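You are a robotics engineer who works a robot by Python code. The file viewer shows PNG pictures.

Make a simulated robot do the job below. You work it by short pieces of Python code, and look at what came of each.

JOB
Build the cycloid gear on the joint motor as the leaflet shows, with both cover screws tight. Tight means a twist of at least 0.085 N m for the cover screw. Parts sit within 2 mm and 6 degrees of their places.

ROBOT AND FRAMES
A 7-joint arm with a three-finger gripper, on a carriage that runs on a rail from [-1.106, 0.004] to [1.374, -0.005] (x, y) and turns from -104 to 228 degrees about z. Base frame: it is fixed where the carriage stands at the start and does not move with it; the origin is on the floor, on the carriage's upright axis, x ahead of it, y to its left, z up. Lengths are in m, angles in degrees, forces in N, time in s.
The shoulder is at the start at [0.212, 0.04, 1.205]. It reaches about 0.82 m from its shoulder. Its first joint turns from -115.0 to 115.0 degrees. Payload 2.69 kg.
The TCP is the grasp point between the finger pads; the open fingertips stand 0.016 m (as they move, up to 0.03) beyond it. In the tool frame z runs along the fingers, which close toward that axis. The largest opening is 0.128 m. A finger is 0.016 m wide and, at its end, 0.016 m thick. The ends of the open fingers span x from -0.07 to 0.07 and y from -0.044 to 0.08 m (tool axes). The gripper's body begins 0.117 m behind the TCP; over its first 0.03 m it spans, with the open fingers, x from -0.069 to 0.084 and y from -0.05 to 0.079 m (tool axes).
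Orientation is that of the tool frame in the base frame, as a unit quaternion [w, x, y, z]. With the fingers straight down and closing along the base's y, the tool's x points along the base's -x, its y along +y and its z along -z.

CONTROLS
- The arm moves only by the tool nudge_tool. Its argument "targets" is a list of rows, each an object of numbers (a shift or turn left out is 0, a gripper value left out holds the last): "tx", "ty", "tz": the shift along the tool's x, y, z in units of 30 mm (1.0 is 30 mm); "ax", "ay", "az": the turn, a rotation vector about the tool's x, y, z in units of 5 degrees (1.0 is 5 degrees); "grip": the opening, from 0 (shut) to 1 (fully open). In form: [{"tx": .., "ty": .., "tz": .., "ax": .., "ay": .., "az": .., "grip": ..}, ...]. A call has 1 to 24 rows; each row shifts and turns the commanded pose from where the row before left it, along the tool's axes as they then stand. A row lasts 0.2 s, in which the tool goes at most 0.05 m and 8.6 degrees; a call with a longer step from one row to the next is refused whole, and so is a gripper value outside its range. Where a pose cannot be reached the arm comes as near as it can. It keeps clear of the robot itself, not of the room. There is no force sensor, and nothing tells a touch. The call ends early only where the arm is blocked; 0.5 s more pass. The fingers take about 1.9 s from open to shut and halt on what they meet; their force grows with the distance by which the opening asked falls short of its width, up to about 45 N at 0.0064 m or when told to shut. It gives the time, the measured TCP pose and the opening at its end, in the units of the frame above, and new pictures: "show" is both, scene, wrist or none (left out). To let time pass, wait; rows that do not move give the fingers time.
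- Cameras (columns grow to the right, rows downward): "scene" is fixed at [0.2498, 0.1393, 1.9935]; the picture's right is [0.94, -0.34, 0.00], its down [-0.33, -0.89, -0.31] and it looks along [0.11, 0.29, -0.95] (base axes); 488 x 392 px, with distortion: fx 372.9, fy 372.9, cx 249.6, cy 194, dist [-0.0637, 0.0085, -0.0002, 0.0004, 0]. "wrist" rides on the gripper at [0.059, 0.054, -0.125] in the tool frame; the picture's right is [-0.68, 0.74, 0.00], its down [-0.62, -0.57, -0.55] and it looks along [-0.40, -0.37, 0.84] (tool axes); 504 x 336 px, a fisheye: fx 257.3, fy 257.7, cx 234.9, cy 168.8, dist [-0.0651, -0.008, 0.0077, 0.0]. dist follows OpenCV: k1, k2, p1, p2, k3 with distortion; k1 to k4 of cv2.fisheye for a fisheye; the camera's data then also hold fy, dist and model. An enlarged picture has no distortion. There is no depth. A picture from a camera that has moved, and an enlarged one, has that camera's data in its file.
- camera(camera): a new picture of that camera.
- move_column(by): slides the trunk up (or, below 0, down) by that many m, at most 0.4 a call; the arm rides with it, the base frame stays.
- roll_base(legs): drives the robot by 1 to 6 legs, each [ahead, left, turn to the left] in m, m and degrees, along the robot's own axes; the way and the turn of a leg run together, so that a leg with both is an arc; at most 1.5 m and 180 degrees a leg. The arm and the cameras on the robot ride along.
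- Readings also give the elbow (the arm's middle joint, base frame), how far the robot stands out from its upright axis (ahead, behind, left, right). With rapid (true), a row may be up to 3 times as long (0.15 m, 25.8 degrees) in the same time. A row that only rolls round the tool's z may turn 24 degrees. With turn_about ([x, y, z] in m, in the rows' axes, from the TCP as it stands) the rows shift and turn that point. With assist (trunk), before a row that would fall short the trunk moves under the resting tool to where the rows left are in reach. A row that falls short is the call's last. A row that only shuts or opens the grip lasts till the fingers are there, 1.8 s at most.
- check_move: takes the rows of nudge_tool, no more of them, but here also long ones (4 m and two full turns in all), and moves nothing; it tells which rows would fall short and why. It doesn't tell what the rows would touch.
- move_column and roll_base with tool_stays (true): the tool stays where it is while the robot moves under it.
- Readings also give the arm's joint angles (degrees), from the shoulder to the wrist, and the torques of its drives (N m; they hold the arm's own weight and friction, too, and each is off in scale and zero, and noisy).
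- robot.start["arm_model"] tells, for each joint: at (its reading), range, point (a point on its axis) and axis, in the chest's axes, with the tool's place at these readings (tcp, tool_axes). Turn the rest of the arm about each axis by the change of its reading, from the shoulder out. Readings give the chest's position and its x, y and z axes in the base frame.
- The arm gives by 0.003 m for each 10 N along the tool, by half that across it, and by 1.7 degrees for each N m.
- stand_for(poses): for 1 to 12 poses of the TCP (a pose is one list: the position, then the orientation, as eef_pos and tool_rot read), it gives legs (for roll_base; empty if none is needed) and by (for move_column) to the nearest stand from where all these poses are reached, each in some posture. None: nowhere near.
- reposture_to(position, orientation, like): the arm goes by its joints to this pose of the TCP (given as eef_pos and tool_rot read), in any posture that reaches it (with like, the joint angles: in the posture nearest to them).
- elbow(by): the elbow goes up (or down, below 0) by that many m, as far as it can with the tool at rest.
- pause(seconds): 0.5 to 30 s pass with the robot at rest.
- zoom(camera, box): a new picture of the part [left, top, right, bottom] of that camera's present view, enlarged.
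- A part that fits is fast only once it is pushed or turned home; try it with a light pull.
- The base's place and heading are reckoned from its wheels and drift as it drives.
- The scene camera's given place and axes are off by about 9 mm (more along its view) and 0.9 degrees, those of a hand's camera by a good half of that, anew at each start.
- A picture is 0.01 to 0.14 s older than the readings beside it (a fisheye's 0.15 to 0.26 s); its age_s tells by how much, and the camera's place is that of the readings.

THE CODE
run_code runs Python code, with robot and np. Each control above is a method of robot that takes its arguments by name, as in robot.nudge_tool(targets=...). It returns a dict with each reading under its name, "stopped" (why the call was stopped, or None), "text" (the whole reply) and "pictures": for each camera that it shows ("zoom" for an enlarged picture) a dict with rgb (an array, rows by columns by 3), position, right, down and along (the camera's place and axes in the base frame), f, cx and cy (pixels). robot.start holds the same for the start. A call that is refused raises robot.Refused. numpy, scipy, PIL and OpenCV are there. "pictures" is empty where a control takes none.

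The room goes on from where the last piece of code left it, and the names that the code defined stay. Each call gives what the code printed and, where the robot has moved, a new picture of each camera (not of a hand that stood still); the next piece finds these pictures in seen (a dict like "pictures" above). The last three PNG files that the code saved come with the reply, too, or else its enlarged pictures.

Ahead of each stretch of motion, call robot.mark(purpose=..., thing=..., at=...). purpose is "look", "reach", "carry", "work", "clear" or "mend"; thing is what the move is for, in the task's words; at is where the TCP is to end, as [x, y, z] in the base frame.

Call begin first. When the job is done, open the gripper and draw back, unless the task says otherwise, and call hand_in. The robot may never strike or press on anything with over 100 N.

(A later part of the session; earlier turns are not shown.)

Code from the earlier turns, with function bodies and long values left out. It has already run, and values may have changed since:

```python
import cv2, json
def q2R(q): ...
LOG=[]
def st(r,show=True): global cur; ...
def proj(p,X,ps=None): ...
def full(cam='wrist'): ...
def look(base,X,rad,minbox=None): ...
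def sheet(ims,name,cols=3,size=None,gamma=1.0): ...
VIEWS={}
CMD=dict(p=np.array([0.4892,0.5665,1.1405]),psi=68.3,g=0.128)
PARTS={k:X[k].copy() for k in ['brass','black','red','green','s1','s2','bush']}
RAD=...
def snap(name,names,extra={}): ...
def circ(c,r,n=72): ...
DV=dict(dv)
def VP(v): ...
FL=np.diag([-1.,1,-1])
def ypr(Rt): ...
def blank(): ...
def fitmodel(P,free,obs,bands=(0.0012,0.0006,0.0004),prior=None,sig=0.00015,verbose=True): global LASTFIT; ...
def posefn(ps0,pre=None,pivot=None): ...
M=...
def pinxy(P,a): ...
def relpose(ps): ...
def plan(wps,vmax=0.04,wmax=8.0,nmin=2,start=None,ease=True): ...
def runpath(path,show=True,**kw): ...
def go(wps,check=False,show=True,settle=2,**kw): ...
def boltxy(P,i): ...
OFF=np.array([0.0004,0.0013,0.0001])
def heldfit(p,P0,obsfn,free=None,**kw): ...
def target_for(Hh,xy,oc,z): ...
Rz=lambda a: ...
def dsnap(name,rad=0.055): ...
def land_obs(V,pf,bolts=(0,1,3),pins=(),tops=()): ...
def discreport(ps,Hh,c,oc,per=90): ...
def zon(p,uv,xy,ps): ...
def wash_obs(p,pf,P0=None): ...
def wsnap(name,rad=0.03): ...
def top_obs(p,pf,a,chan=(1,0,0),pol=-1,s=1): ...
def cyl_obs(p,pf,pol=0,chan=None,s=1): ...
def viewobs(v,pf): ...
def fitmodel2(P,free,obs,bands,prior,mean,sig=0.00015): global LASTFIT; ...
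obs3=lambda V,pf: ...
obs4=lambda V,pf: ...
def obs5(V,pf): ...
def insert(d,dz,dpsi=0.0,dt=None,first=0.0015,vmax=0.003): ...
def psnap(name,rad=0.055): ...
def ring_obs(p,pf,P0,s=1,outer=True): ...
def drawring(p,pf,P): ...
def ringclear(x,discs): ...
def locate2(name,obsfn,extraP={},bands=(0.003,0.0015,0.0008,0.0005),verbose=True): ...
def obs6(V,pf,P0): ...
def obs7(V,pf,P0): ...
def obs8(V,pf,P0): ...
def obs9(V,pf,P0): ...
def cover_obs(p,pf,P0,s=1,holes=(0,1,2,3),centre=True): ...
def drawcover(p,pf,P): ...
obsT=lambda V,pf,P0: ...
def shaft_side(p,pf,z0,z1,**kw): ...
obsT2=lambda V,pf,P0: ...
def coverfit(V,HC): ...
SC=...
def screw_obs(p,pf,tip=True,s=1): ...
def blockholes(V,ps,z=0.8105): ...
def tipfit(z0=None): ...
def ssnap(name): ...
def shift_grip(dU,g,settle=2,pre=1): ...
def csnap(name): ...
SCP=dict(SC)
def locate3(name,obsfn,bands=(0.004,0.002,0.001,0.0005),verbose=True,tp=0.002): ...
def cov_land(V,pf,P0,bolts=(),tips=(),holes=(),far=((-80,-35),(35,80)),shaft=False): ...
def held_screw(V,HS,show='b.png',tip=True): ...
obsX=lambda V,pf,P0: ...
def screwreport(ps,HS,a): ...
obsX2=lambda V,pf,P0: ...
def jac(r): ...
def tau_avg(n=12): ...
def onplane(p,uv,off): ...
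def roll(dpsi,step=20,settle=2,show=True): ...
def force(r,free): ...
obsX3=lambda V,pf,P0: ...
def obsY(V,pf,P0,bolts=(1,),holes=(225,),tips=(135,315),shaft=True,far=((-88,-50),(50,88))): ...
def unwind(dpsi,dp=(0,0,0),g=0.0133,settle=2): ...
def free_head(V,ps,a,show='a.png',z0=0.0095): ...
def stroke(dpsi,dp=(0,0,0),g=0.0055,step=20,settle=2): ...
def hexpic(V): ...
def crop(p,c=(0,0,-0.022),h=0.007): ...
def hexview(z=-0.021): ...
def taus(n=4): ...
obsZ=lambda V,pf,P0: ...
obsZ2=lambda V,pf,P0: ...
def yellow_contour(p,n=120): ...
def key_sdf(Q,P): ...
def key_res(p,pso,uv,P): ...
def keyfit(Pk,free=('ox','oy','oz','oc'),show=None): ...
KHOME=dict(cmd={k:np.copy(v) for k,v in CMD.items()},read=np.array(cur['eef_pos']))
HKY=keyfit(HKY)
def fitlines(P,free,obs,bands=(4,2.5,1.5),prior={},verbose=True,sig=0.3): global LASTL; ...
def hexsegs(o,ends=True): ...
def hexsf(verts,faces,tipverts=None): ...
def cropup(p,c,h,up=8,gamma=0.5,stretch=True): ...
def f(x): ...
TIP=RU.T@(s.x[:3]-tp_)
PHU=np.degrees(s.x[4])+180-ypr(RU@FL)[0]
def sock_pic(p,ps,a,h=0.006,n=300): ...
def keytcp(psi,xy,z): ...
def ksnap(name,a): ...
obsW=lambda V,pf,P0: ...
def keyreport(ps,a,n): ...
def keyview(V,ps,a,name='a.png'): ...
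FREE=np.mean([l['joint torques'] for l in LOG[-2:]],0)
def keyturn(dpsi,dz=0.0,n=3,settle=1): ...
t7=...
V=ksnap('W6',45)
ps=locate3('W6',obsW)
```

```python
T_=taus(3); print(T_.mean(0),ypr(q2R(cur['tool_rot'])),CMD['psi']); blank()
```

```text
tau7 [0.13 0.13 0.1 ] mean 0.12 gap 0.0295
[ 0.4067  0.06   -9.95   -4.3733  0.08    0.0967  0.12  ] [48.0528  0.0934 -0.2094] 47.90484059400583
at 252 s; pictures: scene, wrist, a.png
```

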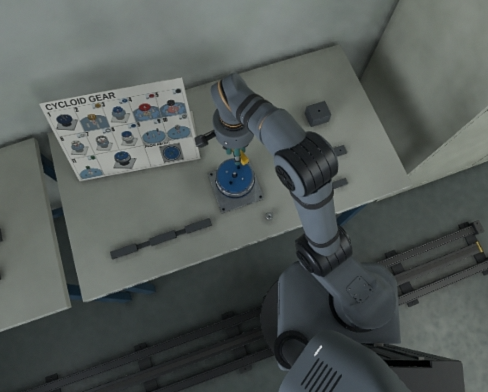

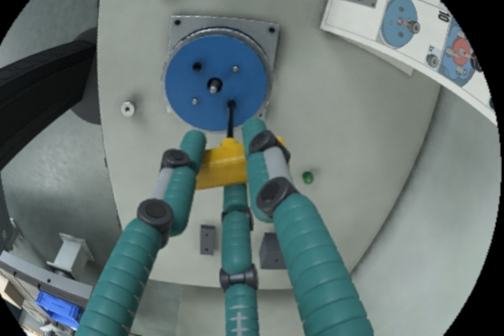

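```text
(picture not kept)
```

```python
t7=keyturn(-3.5,n=2); T_=taus(3); print(ypr(q2R(cur['tool_rot'])),CMD['psi']); blank()
```

```text
cmd psi 44.4 read 44.92 tau [0.27, 0.35, -9.42, -4.53, -0.13, 0.22, 0.22] gap 0.0295
tau7 [0.14 0.11 0.17] mean 0.14 gap 0.0295
[44.6665 -0.1931  0.1684] 44.40484059400583
at 254 s; pictures: scene, wrist, a.png
```

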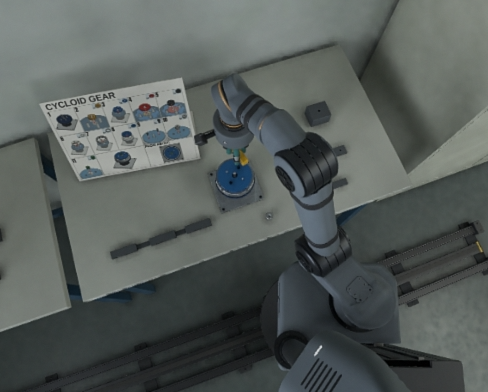

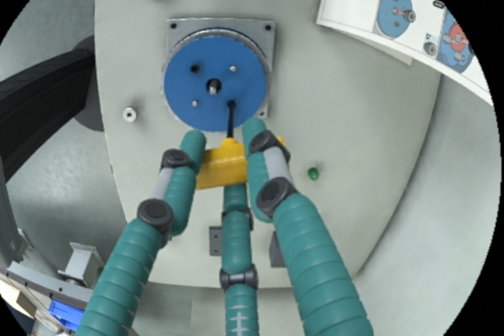

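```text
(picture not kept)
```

```python
import inspect
print(CMD, OFF)
print({k:v for k,v in cur.items() if k not in ('pictures','text')})
blank()
```

```text
{'p': array([0.3525, 0.5363, 1.0438]), 'psi': 44.40484059400583, 'g': 0.024, 't': array([0., 0.])} [0.0004 0.0013 0.0001]
{'stopped': None, 'time_s': 253.7, 'eef_pos': [0.3507, 0.5361, 1.0447], 'tool_rot': [0.001, -0.38, 0.925, 0.002], 'finger_gap': 0.0295, 'joint angles': [-44.6, 6.8, 19.2, 98.1, -20.7, 73.8, 40.9], 'joint torques': [0.01, 0.4, -9.9, -4.09, -0.17, 0.09, 0.17], 'elbow': [0.4146, 0.3246, 1.4001], 'trunk travel left (down, up)': [-0.758, 0.232], 'robot x, y, heading': [0.4865, -0.0004, 68.3], 'stands out': [0.521, 0.774, 1.721, 1.067], 'chest position': [0.4856, -0.0017, 1.1398], 'chest axes': [[0.3701, 0.929, 0.0004], [-0.929, 0.3701, 0.0001], [0.0, -0.0004, 1.0]]}
at 254 s; pictures: a.png
```

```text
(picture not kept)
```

```python
print(type(LOG),len(LOG),type(LOG[-1]))
def rd(e):
    return e if isinstance(e,dict) else [x for x in e if isinstance(x,dict) and 'joint torques' in x][0]
prev=None
for e in LOG[-60:]:
    r=rd(e) 
    if 'joint torques' not in r: print(r.keys()); break
    j7=r['joint angles'][6]
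    print(r['time_s'],'j7',j7,'dj7 %.1f'%(0 if prev is None else j7-prev),'tau7',r['joint torques'][6],'gap',r['finger_gap'],'psi %.1f'%ypr(q2R(r['tool_rot']))[0],r['eef_pos'])
    prev=j7
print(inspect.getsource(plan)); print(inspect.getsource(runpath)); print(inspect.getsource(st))
blank()
```

```text
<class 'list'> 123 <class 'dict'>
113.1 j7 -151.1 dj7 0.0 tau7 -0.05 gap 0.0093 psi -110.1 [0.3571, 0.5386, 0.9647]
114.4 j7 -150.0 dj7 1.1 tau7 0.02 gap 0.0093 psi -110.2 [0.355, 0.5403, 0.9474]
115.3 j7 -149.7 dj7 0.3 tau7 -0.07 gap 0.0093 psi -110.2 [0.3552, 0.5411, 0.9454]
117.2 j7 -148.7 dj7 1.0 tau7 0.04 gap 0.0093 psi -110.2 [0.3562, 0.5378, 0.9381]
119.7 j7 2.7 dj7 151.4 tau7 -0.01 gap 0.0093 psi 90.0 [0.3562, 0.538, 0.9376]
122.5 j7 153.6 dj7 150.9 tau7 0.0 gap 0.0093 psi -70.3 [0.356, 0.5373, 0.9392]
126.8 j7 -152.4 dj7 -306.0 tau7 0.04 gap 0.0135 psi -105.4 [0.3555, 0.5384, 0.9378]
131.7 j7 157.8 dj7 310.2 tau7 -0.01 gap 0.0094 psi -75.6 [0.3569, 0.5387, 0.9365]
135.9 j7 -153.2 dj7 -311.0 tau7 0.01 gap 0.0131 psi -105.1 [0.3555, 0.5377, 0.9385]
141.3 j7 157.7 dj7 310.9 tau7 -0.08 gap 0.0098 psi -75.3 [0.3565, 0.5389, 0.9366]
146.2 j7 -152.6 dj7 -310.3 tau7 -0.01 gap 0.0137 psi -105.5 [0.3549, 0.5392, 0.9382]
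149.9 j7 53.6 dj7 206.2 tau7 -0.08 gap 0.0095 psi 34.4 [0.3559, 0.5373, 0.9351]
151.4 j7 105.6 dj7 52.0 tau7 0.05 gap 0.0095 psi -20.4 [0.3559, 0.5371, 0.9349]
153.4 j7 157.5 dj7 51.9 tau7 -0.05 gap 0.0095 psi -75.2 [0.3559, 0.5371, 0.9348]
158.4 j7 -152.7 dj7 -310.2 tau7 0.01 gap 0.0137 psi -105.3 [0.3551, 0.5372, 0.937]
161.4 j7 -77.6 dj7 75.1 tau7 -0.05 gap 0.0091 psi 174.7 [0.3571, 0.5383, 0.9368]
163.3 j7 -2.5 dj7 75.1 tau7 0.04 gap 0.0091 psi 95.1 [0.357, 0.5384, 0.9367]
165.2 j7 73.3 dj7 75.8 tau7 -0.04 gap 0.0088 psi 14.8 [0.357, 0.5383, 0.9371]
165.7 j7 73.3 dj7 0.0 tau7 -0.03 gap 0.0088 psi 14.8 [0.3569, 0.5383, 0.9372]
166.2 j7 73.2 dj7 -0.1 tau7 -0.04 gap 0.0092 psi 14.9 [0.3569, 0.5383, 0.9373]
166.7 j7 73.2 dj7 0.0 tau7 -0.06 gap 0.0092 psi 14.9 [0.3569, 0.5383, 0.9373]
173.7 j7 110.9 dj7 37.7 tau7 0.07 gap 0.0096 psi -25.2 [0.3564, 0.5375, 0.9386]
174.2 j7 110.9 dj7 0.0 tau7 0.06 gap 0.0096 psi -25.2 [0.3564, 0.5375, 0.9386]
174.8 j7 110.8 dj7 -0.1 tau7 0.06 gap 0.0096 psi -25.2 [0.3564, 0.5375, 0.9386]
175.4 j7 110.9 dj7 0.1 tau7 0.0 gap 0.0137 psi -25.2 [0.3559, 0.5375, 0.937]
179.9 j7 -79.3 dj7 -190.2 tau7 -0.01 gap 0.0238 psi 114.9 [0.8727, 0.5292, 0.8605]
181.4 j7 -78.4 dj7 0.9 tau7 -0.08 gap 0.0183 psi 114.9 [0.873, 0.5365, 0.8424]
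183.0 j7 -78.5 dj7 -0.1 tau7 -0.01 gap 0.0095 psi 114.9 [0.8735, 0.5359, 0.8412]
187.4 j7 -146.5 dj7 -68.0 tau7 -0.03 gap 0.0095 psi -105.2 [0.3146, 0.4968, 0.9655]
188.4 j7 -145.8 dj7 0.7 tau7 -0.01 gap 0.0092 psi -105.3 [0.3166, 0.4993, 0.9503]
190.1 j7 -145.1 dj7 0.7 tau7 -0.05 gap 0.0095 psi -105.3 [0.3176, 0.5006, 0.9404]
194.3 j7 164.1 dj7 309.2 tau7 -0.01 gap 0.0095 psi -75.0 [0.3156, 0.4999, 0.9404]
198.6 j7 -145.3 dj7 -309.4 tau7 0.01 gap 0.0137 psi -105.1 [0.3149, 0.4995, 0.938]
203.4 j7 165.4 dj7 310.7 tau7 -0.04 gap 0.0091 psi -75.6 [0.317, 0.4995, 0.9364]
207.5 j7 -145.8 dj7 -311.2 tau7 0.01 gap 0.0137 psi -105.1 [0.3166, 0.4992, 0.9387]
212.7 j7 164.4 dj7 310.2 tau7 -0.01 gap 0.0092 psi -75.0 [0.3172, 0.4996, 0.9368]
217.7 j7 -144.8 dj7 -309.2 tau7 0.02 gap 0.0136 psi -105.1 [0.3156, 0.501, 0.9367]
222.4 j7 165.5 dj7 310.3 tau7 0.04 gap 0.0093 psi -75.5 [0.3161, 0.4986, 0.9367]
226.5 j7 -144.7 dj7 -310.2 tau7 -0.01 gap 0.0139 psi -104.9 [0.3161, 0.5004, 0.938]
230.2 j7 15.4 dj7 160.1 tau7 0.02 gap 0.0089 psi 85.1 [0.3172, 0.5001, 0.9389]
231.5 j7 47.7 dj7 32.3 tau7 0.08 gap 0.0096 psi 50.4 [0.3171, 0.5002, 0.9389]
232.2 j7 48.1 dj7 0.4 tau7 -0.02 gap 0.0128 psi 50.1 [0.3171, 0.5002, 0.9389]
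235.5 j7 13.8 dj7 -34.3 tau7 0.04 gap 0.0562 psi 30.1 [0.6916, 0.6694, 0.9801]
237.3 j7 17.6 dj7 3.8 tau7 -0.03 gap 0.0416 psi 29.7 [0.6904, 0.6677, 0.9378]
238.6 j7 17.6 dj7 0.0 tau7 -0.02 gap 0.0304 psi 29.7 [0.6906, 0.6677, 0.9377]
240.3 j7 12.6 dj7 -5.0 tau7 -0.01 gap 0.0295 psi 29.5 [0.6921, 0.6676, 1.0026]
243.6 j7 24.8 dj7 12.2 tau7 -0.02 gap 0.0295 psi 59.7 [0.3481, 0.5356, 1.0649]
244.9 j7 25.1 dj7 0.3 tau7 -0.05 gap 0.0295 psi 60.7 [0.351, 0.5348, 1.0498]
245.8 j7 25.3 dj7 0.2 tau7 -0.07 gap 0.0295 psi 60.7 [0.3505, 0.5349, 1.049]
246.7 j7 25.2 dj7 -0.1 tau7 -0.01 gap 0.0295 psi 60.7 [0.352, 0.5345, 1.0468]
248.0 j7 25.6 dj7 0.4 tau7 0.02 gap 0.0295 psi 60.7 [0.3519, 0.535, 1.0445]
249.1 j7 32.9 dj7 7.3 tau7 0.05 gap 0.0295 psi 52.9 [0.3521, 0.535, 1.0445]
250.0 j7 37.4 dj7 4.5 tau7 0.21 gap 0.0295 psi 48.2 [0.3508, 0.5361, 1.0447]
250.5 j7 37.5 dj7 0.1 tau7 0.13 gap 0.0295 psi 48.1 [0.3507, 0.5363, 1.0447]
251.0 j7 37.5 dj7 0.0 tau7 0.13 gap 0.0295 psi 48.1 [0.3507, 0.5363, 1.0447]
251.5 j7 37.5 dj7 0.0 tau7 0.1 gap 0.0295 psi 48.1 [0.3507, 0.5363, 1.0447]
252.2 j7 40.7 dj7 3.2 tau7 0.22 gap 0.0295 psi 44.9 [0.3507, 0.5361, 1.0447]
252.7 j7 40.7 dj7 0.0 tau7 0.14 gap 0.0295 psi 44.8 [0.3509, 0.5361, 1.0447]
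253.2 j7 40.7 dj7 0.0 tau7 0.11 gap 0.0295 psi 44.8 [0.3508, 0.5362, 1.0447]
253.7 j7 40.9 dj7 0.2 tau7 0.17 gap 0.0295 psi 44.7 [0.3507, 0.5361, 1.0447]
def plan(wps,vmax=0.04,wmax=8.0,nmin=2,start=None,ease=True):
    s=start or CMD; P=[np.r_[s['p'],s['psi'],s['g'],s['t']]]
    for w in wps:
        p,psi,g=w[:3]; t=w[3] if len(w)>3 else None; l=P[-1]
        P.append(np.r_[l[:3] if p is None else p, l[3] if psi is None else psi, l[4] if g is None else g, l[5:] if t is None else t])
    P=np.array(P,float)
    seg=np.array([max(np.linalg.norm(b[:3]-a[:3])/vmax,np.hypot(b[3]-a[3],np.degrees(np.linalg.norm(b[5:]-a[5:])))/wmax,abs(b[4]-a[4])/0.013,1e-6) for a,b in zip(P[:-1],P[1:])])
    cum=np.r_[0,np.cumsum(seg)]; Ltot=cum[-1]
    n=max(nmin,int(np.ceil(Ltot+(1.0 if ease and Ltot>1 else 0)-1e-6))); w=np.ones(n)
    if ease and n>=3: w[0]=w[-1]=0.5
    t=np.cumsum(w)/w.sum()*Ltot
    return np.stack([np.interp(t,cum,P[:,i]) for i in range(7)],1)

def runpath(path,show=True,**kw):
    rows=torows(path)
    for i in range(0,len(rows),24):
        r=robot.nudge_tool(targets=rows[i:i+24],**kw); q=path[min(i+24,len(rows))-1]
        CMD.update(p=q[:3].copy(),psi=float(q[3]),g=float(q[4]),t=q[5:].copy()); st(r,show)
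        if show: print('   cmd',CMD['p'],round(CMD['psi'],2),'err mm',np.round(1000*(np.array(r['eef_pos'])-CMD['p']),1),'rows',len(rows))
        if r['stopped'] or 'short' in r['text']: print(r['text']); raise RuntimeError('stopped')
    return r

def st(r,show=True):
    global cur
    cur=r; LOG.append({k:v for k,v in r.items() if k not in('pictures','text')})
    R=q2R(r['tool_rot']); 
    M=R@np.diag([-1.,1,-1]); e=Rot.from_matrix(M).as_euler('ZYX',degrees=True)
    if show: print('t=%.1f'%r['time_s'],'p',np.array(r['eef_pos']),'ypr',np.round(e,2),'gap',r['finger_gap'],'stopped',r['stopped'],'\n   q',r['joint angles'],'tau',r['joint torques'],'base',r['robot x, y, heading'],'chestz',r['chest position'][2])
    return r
at 254 s; pictures: a.png
```

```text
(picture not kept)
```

```python
robot.mark(purpose='work',thing='cover screw',at=[float(x) for x in CMD['p']])
keyturn(-4.5,0.0,n=2,settle=2)
V=ksnap('k1t',45); ps=locate3('k1t',obsW); d,da,hz=keyreport(ps,45,0); keyview(V,ps,45)
print(cur['joint torques'])
```

```text
cmd psi 39.9 read 40.24 tau [0.93, 0.55, -10.42, -4.33, -0.22, 0.23, 0.24] gap 0.0295
ex=-0.89(0.10) ey=1.83(0.07) ez=0.58(0.10) ea=2.01(0.41) eb=-3.68(0.49) ec=3.85(0.38) | med res mm 0.028 n 187
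tool [0.3509 0.5374 1.0448] [40.36 -0.11  0.09] need mm [ 0.24 -0.05] deg -11.14 tip over head -2.33
[0.93, 0.55, -10.42, -4.33, -0.22, 0.23, 0.24]
at 255 s; pictures: scene, wrist, a.png
```

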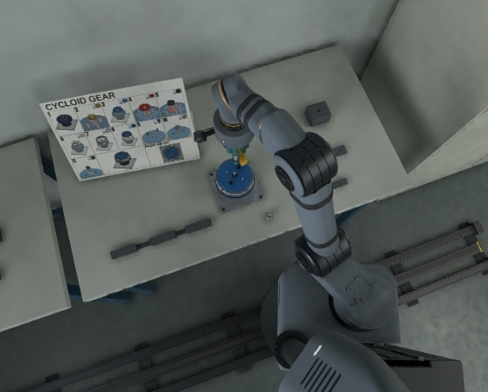

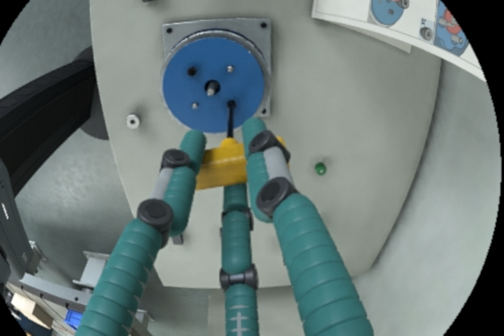

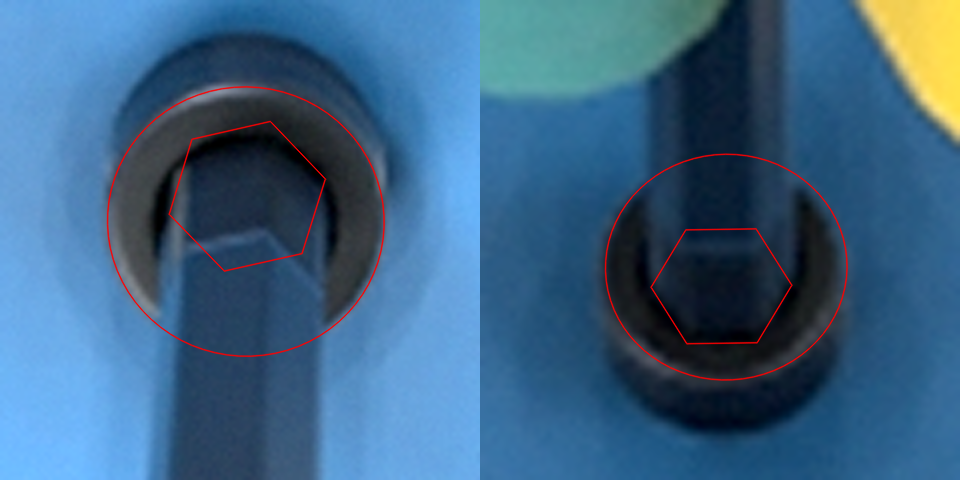

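```python
tipc=CMD['p']+Rz(CMD['psi'])@TIP; print('tip cmd',tipc, 'pin',pinxy(M,45))
c2=np.array(pinxy(M,225))
w0=keytcp(44.5,tipc[:2],tipc[2]+0.0005)
w1=keytcp(45.5,tipc[:2],tipc[2]+0.010)
w2=keytcp(48,tipc[:2]+0.08*(c2-tipc[:2]),0.939)
w3=keytcp(64,tipc[:2]+0.85*(c2-tipc[:2]),0.939)
tg=keytcp(66.7,c2,0.927)+[0.0005,-0.0008,0]
robot.mark(purpose='carry',thing='hex key',at=[float(x) for x in tg])
p1=plan([(w0,44.5,None)],nmin=2)
s=dict(CMD,p=p1[-1,:3],psi=p1[-1,3])
p2=plan([(w1,45.5,None)],vmax=0.005,start=s,ease=False)
s=dict(CMD,p=p2[-1,:3],psi=p2[-1,3])
p3=plan([(w2,48,None),(w3,64,None),(tg,66.7,None)],vmax=0.012,start=s)
path=np.vstack([p1,p2,p3,p3[-1:],p3[-1:],p3[-1:]]); print(len(path))
runpath(path)
V=ksnap('k2a',225); ps=locate3('k2a',obsW); d,da,hz=keyreport(ps,225,37.5); keyview(V,ps,225)
```

```text
tip cmd [0.358  0.5381 0.9108] pin (np.float64(0.35681185584419917), np.float64(0.5391724398493271))
15
t=257.7 p [0.3126 0.4963 1.0604] ypr [66.59  0.06 -0.1 ] gap 0.0295 stopped None 
   q [-45.9, 0.4, 13.7, 102.4, -21.2, 75.6, 26.1] tau [0.16, -0.14, -10.88, -5.47, 0.0, -0.1, 0.01] base [0.4865, -0.0004, 68.3] chestz 1.1403
   cmd [0.3137 0.4957 1.06  ] 66.7 err mm [-1.1  0.6  0.4] rows 15
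ex=-0.39(0.14) ey=-0.85(0.16) ez=0.11(0.11) ea=0.87(0.65) eb=-1.69(0.54) ec=-0.49(0.36) | med res mm 0.030 n 205
tool [0.3122 0.4964 1.0603] [66.46 -0.07 -0.17] need mm [0.54 0.12] deg 0.27 tip over head 13.15
at 258 s; pictures: scene, wrist, a.png
```

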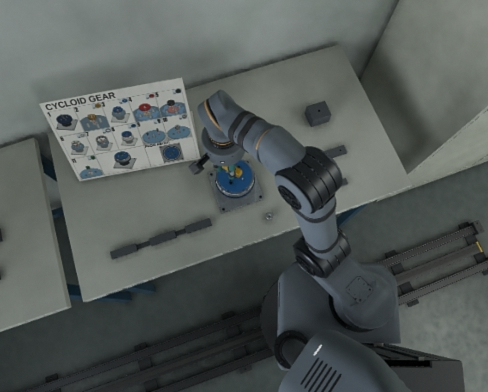

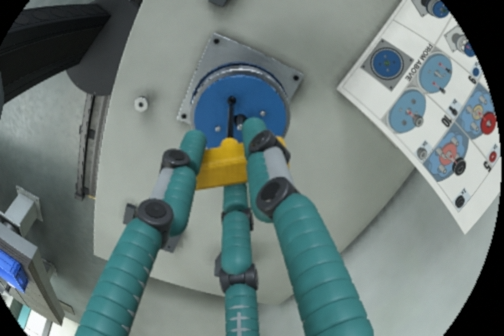

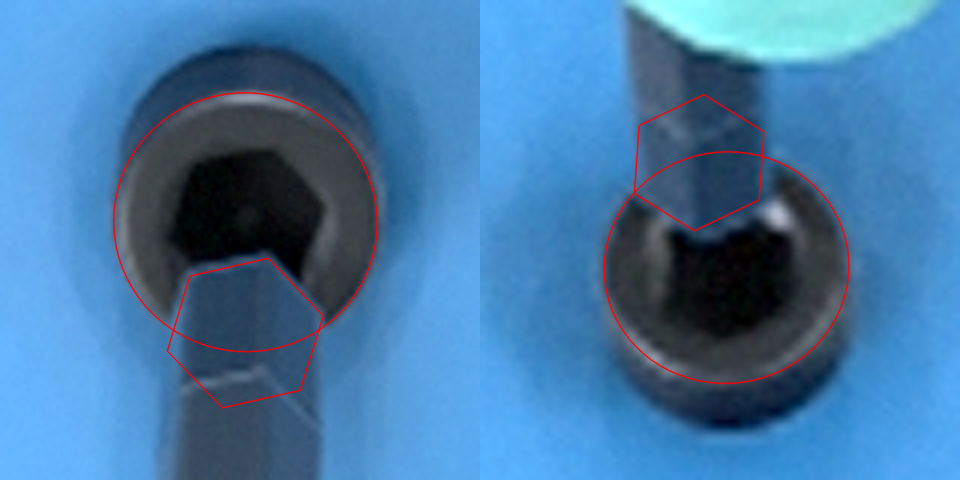

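```python
robot.mark(purpose='carry',thing='hex key',at=[float(x) for x in CMD['p']+[0,0,-0.016]])
insert(0.8*d,0.0103,dpsi=0.2,first=0.004,vmax=0.004)
V=ksnap('k2b',225); ps=locate3('k2b',obsW); d,da,hz=keyreport(ps,225,37.5); keyview(V,ps,225); FREE=np.array(cur['joint torques'])
```

```text
t=259.2 p [0.3122 0.4972 1.0491] ypr [66.9   0.06 -0.1 ] gap 0.0295 stopped None 
   q [-45.9, 0.5, 14.4, 104.0, -20.2, 72.6, 26.5] tau [-0.13, -0.21, -11.04, -5.64, 0.09, -0.16, 0.05] base [0.4865, -0.0004, 68.3] chestz 1.1403
   cmd [0.3142 0.4958 1.0497] 66.9 err mm [-2.   1.4 -0.6] rows 7
ex=-0.44(0.12) ey=-0.47(0.15) ez=-1.55(0.11) ea=1.82(0.64) eb=0.13(0.51) ec=0.11(0.35) | med res mm 0.031 n 204
tool [0.3131 0.4968 1.0497] [66.91 -0.05 -0.16] need mm [-0.25 -0.27] deg -0.19 tip over head 2.55
at 259 s; pictures: scene, wrist, a.png
```

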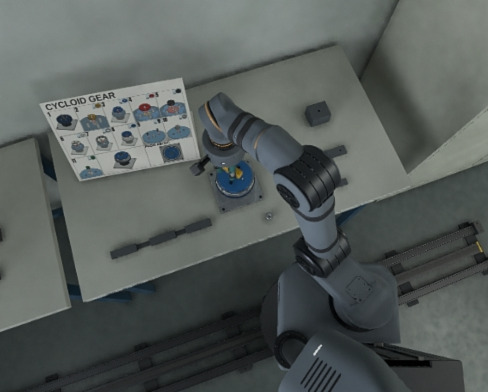

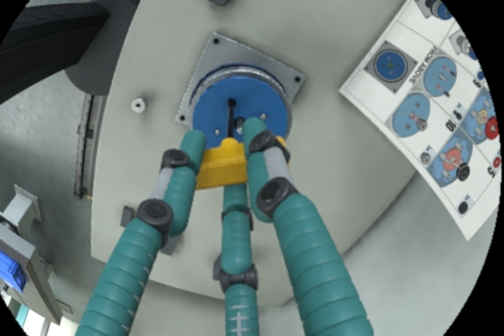

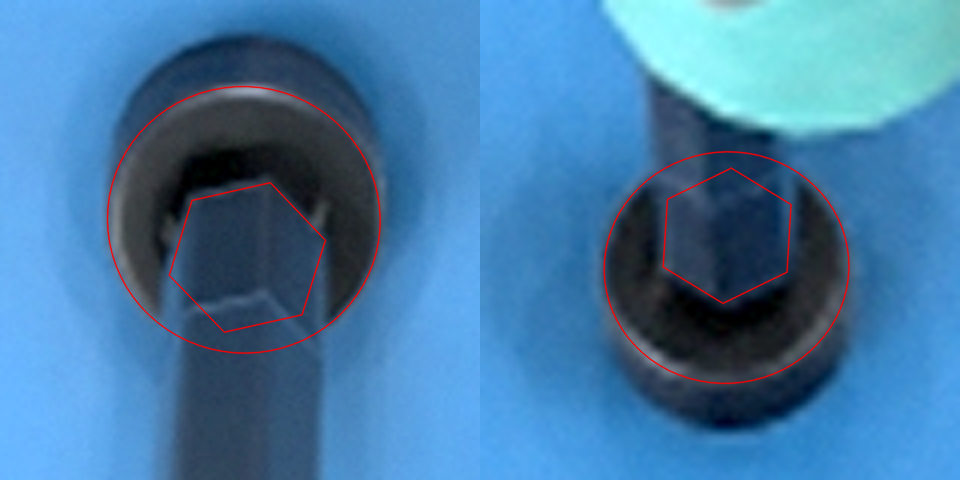

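```python
insert(0.6*d,0.0053,dpsi=-0.1,first=0.0015,vmax=0.002)
V=ksnap('k2c',225); ps=locate3('k2c',obsW); d,da,hz=keyreport(ps,225,37.5); keyview(V,ps,225); force(cur,FREE)
```

```text
t=260.7 p [0.3129 0.4953 1.0443] ypr [66.9   0.06 -0.1 ] gap 0.0295 stopped None 
   q [-46.0, 0.6, 14.7, 104.8, -19.8, 71.3, 27.1] tau [-0.01, -0.4, -10.12, -5.41, -0.04, -0.01, -0.05] base [0.4865, -0.0004, 68.3] chestz 1.1403
   cmd [0.314  0.4956 1.0444] 66.8 err mm [-1.1 -0.3 -0.1] rows 7
ex=-0.74(0.13) ey=-1.15(0.15) ez=-0.15(0.11) ea=2.85(0.66) eb=-0.97(0.56) ec=-0.80(0.37) | med res mm 0.034 n 196
tool [0.3127 0.4963 1.0449] [66.9  -0.1  -0.11] need mm [0.2  0.08] deg -0.18 tip over head -2.25
F [-0.1  0.3 -2.5] tau7 -0.05
at 261 s; pictures: scene, wrist, a.png
```

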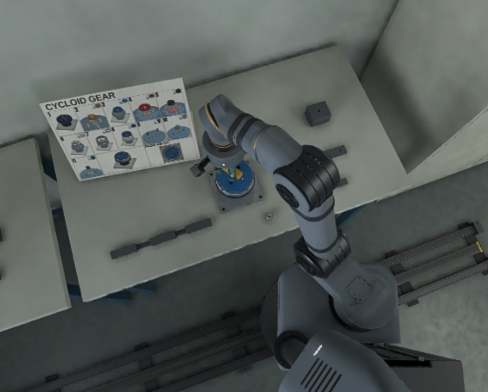

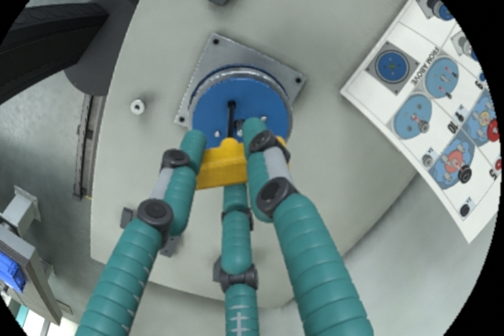

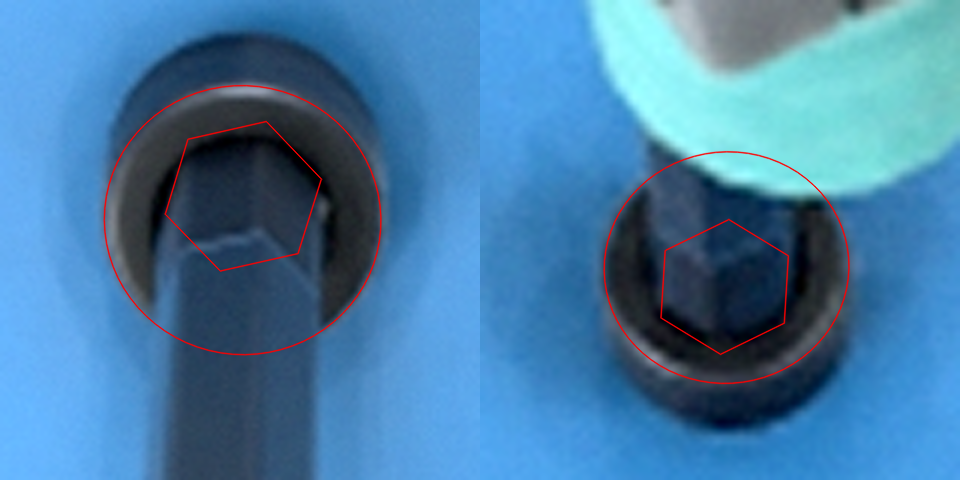

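```python
robot.mark(purpose='work',thing='cover screw',at=[float(x) for x in CMD['p']])
t7=keyturn(-15,-0.0007,n=4,settle=1)
if t7<0.3: t7=keyturn(-6,0,n=2,settle=2)
V=ksnap('k2t',225); ps=locate3('k2t',obsW); d,da,hz=keyreport(ps,225,37.5); keyview(V,ps,225); force(cur,FREE)
```

```text
cmd psi 51.8 read 52.21 tau [0.68, 0.16, -9.03, -5.08, -0.03, -0.11, 0.12] gap 0.0295
cmd psi 45.8 read 46.16 tau [-0.03, 0.27, -10.05, -4.48, 0.1, 0.02, 0.24] gap 0.0295
ex=-0.93(0.20) ey=0.37(0.13) ez=-0.04(0.11) ea=-0.23(0.63) eb=-0.47(0.87) ec=4.39(0.41) | med res mm 0.027 n 154
tool [0.312  0.499  1.0448] [46.47  0.18 -0.2 ] need mm [ 0.14 -0.13] deg 20.26 tip over head -2.33
F [ 1.  -1.  -2.7] tau7 0.24
at 263 s; pictures: scene, wrist, a.png
```

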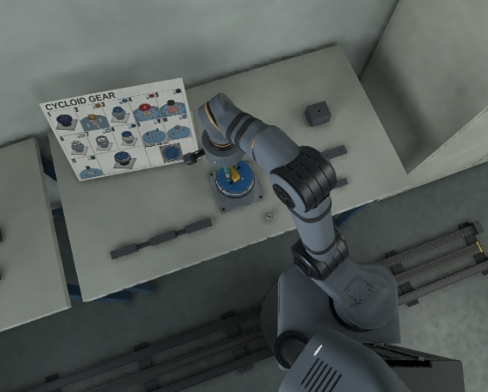

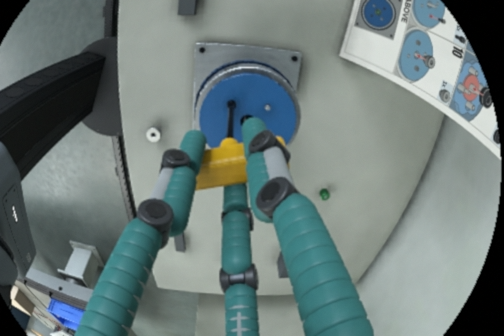

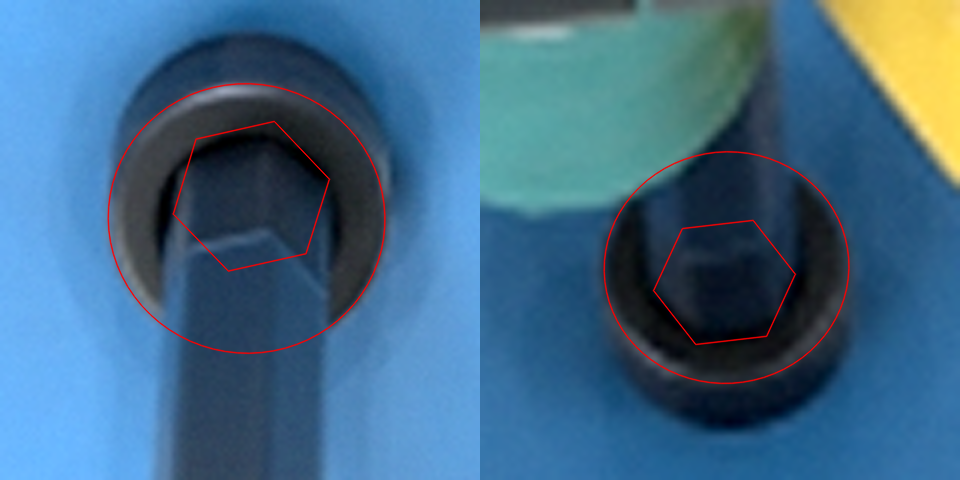

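```python
taus(2)
print(KHOME.keys() if isinstance(KHOME,dict) else KHOME)
for k,v in KHOME.items():
    if k!='pics': print(k, v if not isinstance(v,dict) else {a:b for a,b in v.items() if a not in('pictures','text','rgb')})
print([k for k in VIEWS.keys()][-20:])
blank()
```

```text
tau7 [0.17 0.18] mean 0.175 gap 0.0295
dict_keys(['cmd', 'read'])
cmd {'p': array([0.6919, 0.6672, 0.94  ]), 'psi': array(29.7), 'g': array(0.024), 't': array([0., 0.])}
read [0.6906 0.6677 0.9377]
['Y', 'Y2', 'Y3', 'Z1', 'Z2', 'Z3', 'Z4', 'Z5', 'K1', 'W1', 'W2', 'W3', 'W4', 'W5', 'W6', 'k1t', 'k2a', 'k2b', 'k2c', 'k2t']
at 264 s; pictures: scene, wrist, a.png
```

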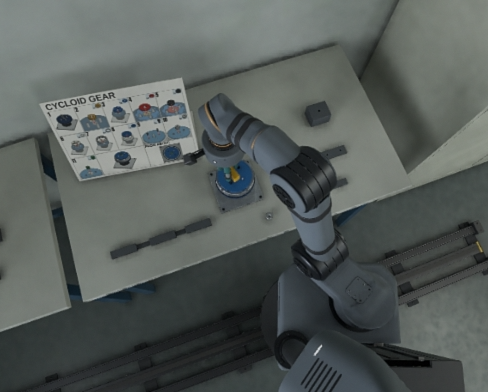

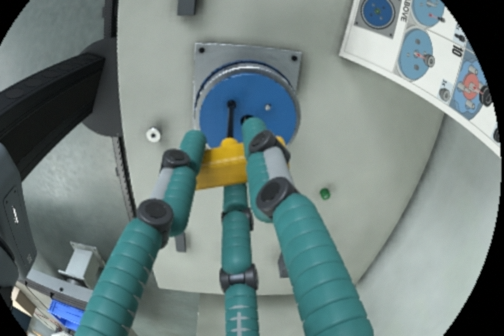

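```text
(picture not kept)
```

```python
tipc=CMD['p']+Rz(CMD['psi'])@TIP; ps0=CMD['psi']
hole=np.array([0.6974,0.6669])
w0=keytcp(ps0+4.5,tipc[:2],tipc[2]+0.0005)
w1=keytcp(ps0+5.5,tipc[:2],tipc[2]+0.010)
w2=keytcp(ps0+5,tipc[:2]+0.015*(hole-tipc[:2]),0.942)
w3=keytcp(ps0,tipc[:2]+0.25*(hole-tipc[:2]),0.948)
w4=keytcp(31,tipc[:2]+0.93*(hole-tipc[:2]),0.895)
tg=keytcp(29.7,hole,0.864)+[0,-0.001,0]
robot.mark(purpose='carry',thing='hex key',at=[float(x) for x in tg])
p1=plan([(w0,ps0+4.5,None)],nmin=2)
s=dict(CMD,p=p1[-1,:3],psi=p1[-1,3])
p2=plan([(w1,ps0+5.5,None),(w2,ps0+5,None)],vmax=0.008,start=s,ease=False)
s=dict(CMD,p=p2[-1,:3],psi=p2[-1,3])
p3=plan([(w3,ps0,None),(w4,31,None),(tg,29.7,None)],vmax=0.034,start=s)
path=np.vstack([p1,p2,p3,p3[-1:],p3[-1:]]); print(len(path))
runpath(path)
V=snap('h1',[],extra={'hole':([*hole,0.8505],0.014),'hold':([0.697,0.664,0.8505],0.06)}); DV['h1']=np.zeros(6)
sb=full('scene'); qs=look(sb,[*hole,0.856],0.02,minbox=30)
sheet([V['pics']['hole']['rgb'],V['pics']['hold']['rgb'],qs['rgb']],'a.png')
```

```text
22
t=268.6 p [0.6893 0.6659 0.9955] ypr [29.8  -0.22 -0.06] gap 0.0295 stopped None 
   q [-11.6, 8.3, 51.3, 51.4, -27.7, 92.1, 14.4] tau [0.07, -0.24, -17.55, -6.35, -0.07, 0.03, -0.07] base [0.4865, -0.0004, 68.3] chestz 1.1403
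   cmd [0.6916 0.6655 0.997 ] 29.7 err mm [-2.3  0.4 -1.5] rows 22
at 269 s; pictures: scene, wrist, a.png
```

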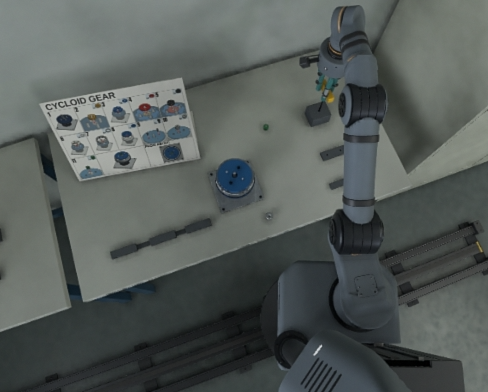

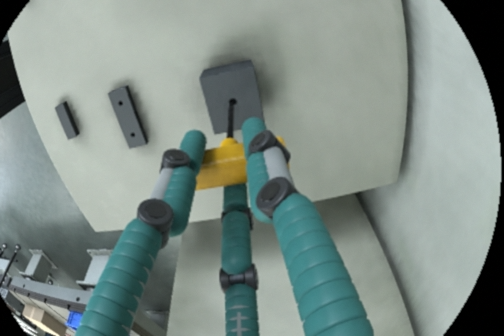

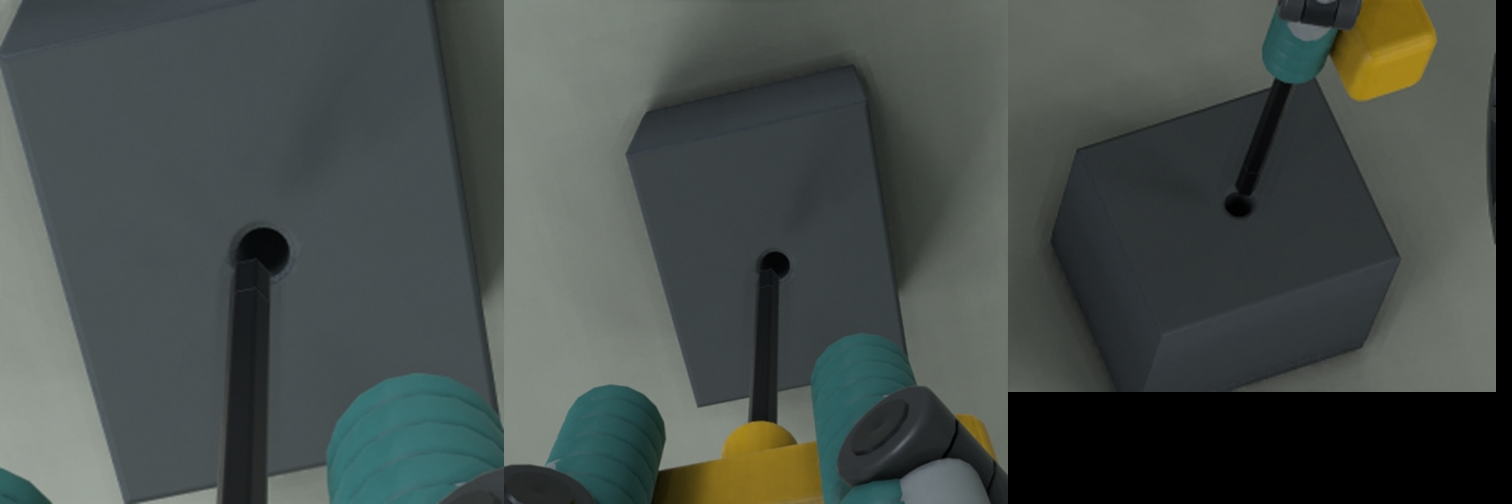

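```python
def holefit(name):
    V=VIEWS[name]; ps=VP(name); pf=posefn(ps)
    P=dict(x=0.6974,y=0.6669,r=0.00375)
    obs=[(V['pics']['hole'],pf,'arc',lambda P:(P['x'],P['y'],0.8497,P['r']),dict(arc=(-120,120),n=40,pol=1,chan=None))]
    P=fitmodel(P,['x','y'],obs,bands=(0.003,0.0015,0.0006))
    tp_,RU=relpose(ps); tip=tp_+RU@TIP; print('tip',tip,'hole',P['x'],P['y'],'need',np.round(1000*(np.array([P['x'],P['y']])-tip[:2]),2))
    p_=V['pics']['hole']; c=np.array([P['x'],P['y'],0.8497]); up=5
    im,o_=cropup(p_,proj(p_,c+[0,0,0.002],ps)[0],60,up)
    ang=np.radians(ypr(RU@FL)[0]+PHU+30+60*np.arange(7)); hexp=tip+0.00486/np.sqrt(3)*np.stack([np.cos(ang),np.sin(ang),0*ang],1)
    for cu in (hexp,circ(c,P['r'])):
        uv=(proj(p_,cu,ps)-o_+0.5)*up-0.5; cv2.polylines(im,[np.round(uv*16).astype(np.int32)],False,(255,0,0),1,cv2.LINE_AA,4)
    sheet([im],'a.png'); return np.r_[np.array([P['x'],P['y']])-tip[:2],0]
d=holefit('h1')
```

```text
x=698.49(0.10) y=667.34(0.08) | med res mm 0.272 n 35
tip [0.6962 0.6667 0.8623] hole 0.698492388037775 0.6673437281812616 need [2.33 0.67]
at 269 s; pictures: a.png
```

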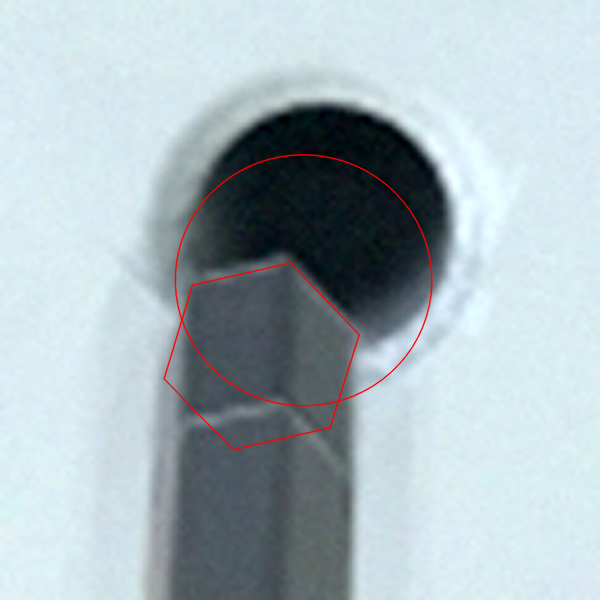

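```python
def holefit(name,x0=0.6971,y0=0.6684,pol=0):
    V=VIEWS[name]; ps=VP(name); pf=posefn(ps)
    P=dict(x=x0,y=y0,r=0.00375)
    obs=[(V['pics']['hole'],pf,'arc',lambda P:(P['x'],P['y'],0.8497,P['r']),dict(arc=(-80,80),n=40,pol=pol,chan=None))]
    P=fitmodel(P,['x','y'],obs,bands=(0.0008,0.0005))
    tp_,RU=relpose(ps); tip=tp_+RU@TIP; print('tip',tip,'hole',P['x'],P['y'],'need',np.round(1000*(np.array([P['x'],P['y']])-tip[:2]),2))
    p_=V['pics']['hole']; c=np.array([P['x'],P['y'],0.8497]); up=5
    im,o_=cropup(p_,proj(p_,c+[0,0,0.002],ps)[0],60,up)
    ang=np.radians(ypr(RU@FL)[0]+PHU+30+60*np.arange(7)); hexp=tip+0.00486/np.sqrt(3)*np.stack([np.cos(ang),np.sin(ang),0*ang],1)
    for cu in (hexp,circ(c,P['r'])):
        uv=(proj(p_,cu,ps)-o_+0.5)*up-0.5; cv2.polylines(im,[np.round(uv*16).astype(np.int32)],False,(255,0,0),1,cv2.LINE_AA,4)
    sheet([im],'a.png'); return np.r_[np.array([P['x'],P['y']])-tip[:2],0]
d=holefit('h1')
```

```text
x=697.25(0.07) y=668.04(0.09) | med res mm 0.077 n 28
tip [0.6962 0.6667 0.8623] hole 0.6972545666848055 0.6680377386118309 need [1.09 1.37]
at 269 s; pictures: a.png
```

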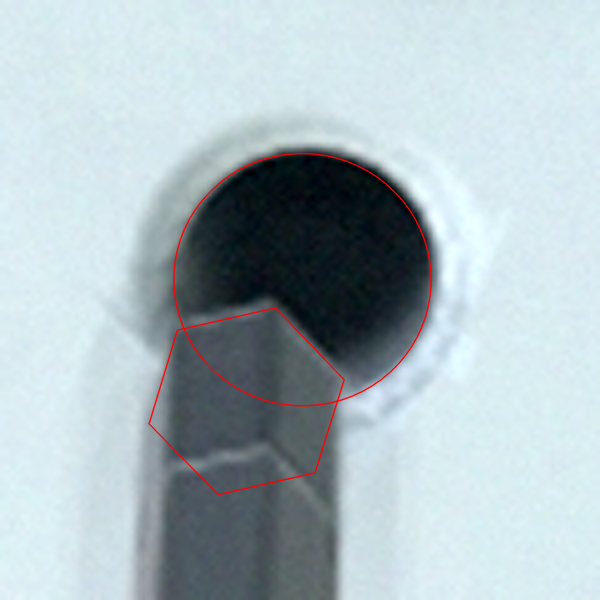

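```python
FREE=np.array(cur['joint torques'])
robot.mark(purpose='carry',thing='hex key',at=[0.6924,0.6669,0.940])
insert(np.array([0.0008,0.0013,0]),0.020,first=0.006,vmax=0.005)
force(cur,FREE)
V=snap('h2',[],extra={'hole':([*hole,0.8505],0.014)}); DV['h2']=np.zeros(6)
sb=full('scene'); qs=look(sb,[*hole,0.856],0.012,minbox=30)
p_=V['pics']['hole']; im,_=cropup(p_,proj(p_,np.r_[hole,0.85],VP('h2'))[0],60,4)
sheet([im,qs['rgb']],'a.png')
```

```text
t=270.3 p [0.6915 0.6657 0.9745] ypr [29.91 -0.22 -0.06] gap 0.0295 stopped None 
   q [-12.2, 9.3, 52.5, 53.8, -25.8, 87.5, 15.9] tau [0.21, -0.3, -18.22, -6.04, -0.04, -0.09, -0.02] base [0.4865, -0.0004, 68.3] chestz 1.1403
   cmd [0.6924 0.6668 0.977 ] 29.7 err mm [-0.9 -1.1 -2.5] rows 8
F [-0.2 -0.9  1.4] tau7 -0.02
at 270 s; pictures: scene, wrist, a.png
```

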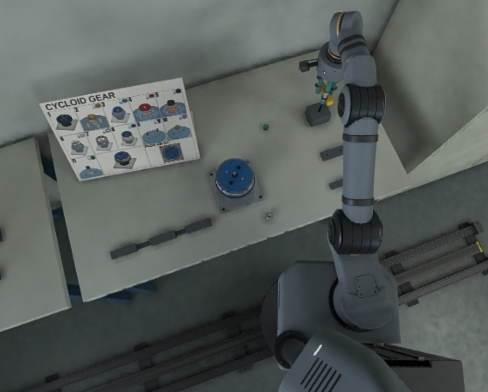

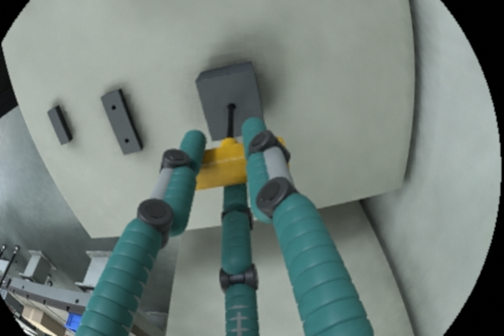

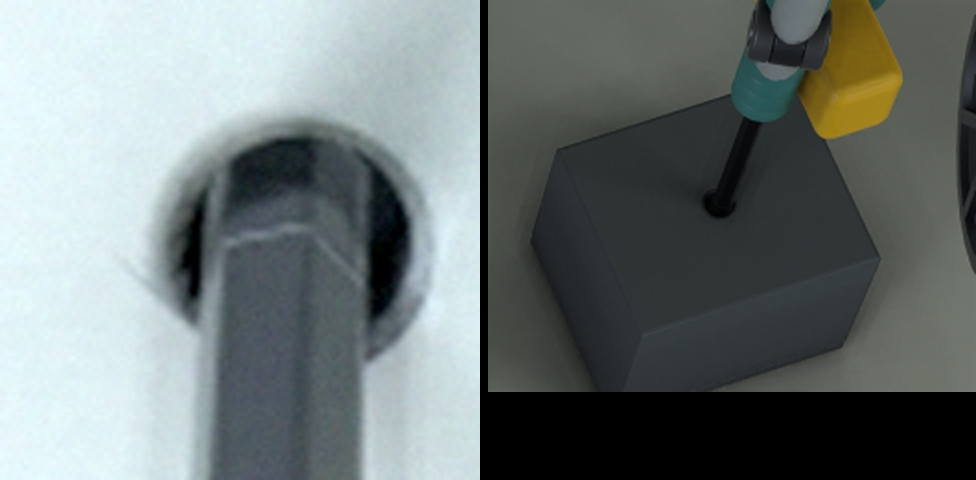

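```python
go([([0.6920,0.6674,0.950],None,None)],vmax=0.008,settle=0,show=False) if False else None
p1=plan([([0.6920,0.6675,0.947],None,None)],vmax=0.008)
s=dict(CMD,p=p1[-1,:3]); p2=plan([([0.6920,0.6675,0.9402],None,None)],vmax=0.003,start=s,ease=False)
runpath(np.vstack([p1,p2,p2[-1:]])); force(cur,FREE)
sb=full('scene'); qs=look(sb,[*hole,0.89],0.07,minbox=30)
sheet([qs['rgb']],'a.png')
```

```text
t=272.2 p [0.69   0.6675 0.9395] ypr [29.91 -0.22 -0.06] gap 0.0295 stopped None 
   q [-13.4, 10.8, 55.1, 57.5, -22.9, 79.5, 18.6] tau [-0.3, 0.29, -17.46, -5.44, 0.04, -0.19, 0.02] base [0.4865, -0.0004, 68.3] chestz 1.1403
   cmd [0.692  0.6675 0.9402] 29.7 err mm [-2.   0.  -0.7] rows 9
F [-0.3 -1.2 -0. ] tau7 0.02
at 272 s; pictures: scene, wrist, a.png
```

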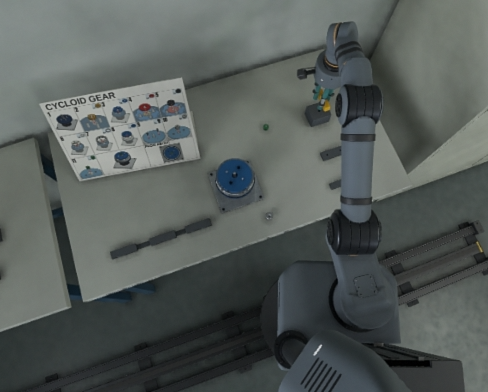

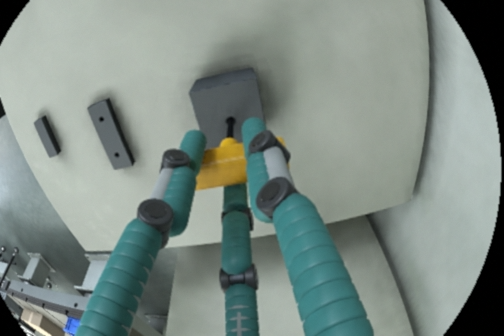

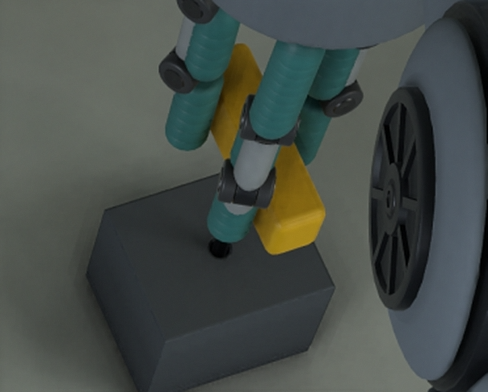

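```python
sb=full('scene')
z1=robot.zoom(camera='scene',box=[140,120,200,170])['pictures']['zoom']
z2=robot.zoom(camera='scene',box=[62,145,122,190])['pictures']['zoom']
z3=robot.zoom(camera='scene',box=[95,135,155,185])['pictures']['zoom']
qb=look(sb,[0.4055,0.3816,0.81],0.015,minbox=24); qc=look(sb,[0.510,0.690,0.808],0.015,minbox=24); qm=look(sb,[M['mx'],M['my'],0.91],0.02,minbox=30)
sheet([z1['rgb'],z2['rgb'],z3['rgb']],'a.png'); sheet([qb['rgb'],qc['rgb'],qm['rgb']],'b.png')
print(PARTS,RAD); print(M); print(SC); print(SCP)
```

```text
{'brass': array([0.5118, 0.3987, 0.8153]), 'black': array([0.4563, 0.5744, 0.808 ]), 'red': array([0.6853, 0.5767, 0.803 ]), 'green': array([0.5088, 0.6811, 0.8253]), 's1': array([0.748, 0.565, 0.81 ]), 's2': array([0.873, 0.533, 0.81 ]), 'bush': array([0.4035, 0.3784, 0.8257]), 'ring': array([0.5657, 0.5972, 0.815 ]), 'motor': array([0.3375, 0.5196, 0.9   ]), 'white': array([0.0861, 0.5392, 0.81  ]), 'blue': array([0.2213, 0.5313, 0.81  ]), 'cover': array([-0.1069,  0.4148,  0.82  ])} {'brass': 0.024, 'black': 0.024, 'red': 0.03, 'green': 0.02, 's1': 0.018, 's2': 0.018, 'bush': 0.022, 'ring': 0.07, 'motor': 0.045, 'white': 0.056, 'blue': 0.056, 'cover': 0.06}
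{'mx': 0.3372126522709335, 'my': 0.5197397040848062, 'th': -0.00426488671224401, 'zf': 0.8755502167092627, 'Rp': 0.027599999999999996, 'rp': 0.00453770097992546, 'hs': 0.023545976883312194, 'ht': 0.0344891042492308, 'rt': 0.003036652308577553, 'hsh': 0.051570438782131585, 'rsh': 0.0034304861819480256, 'Rf': 0.0639874867467902, 'dzf': -0.0017439161324188553, 'Rb': 0.09208458977935799, 'db': 0.06528697062045687, 'hb': 0.002185125554529577, 'rb': 0.004329461483544903}
{'ox': 0.33692554897507027, 'oy': 0.5198071043862723, 'oz': 0.9081257669142241, 'oa': -0.0017145912276411552, 'ob': 4.4517340332319415e-05, 'oc': 0.7820412603744736, 'r': 0.05376284380149767, 'h': 0.0066, 'Rh': 0.0276, 'rh0': 0.003361951317703004, 'rh1': 0.00322, 'rc': 0.008060238637308521, 'c': -8.443124234416906e-05}
{'ox': 0.33692554897507027, 'oy': 0.5198071043862723, 'oz': 0.9081257669142241, 'oa': -0.0017145912276411552, 'ob': 4.4517340332319415e-05, 'oc': 0.7820412603744736, 'r': 0.05376284380149767, 'h': 0.0066, 'Rh': 0.0276, 'rh0': 0.003361951317703004, 'rh1': 0.00322, 'rc': 0.008060238637308521, 'c': -8.443124234416906e-05}
at 272 s; pictures: a.png, b.png
```

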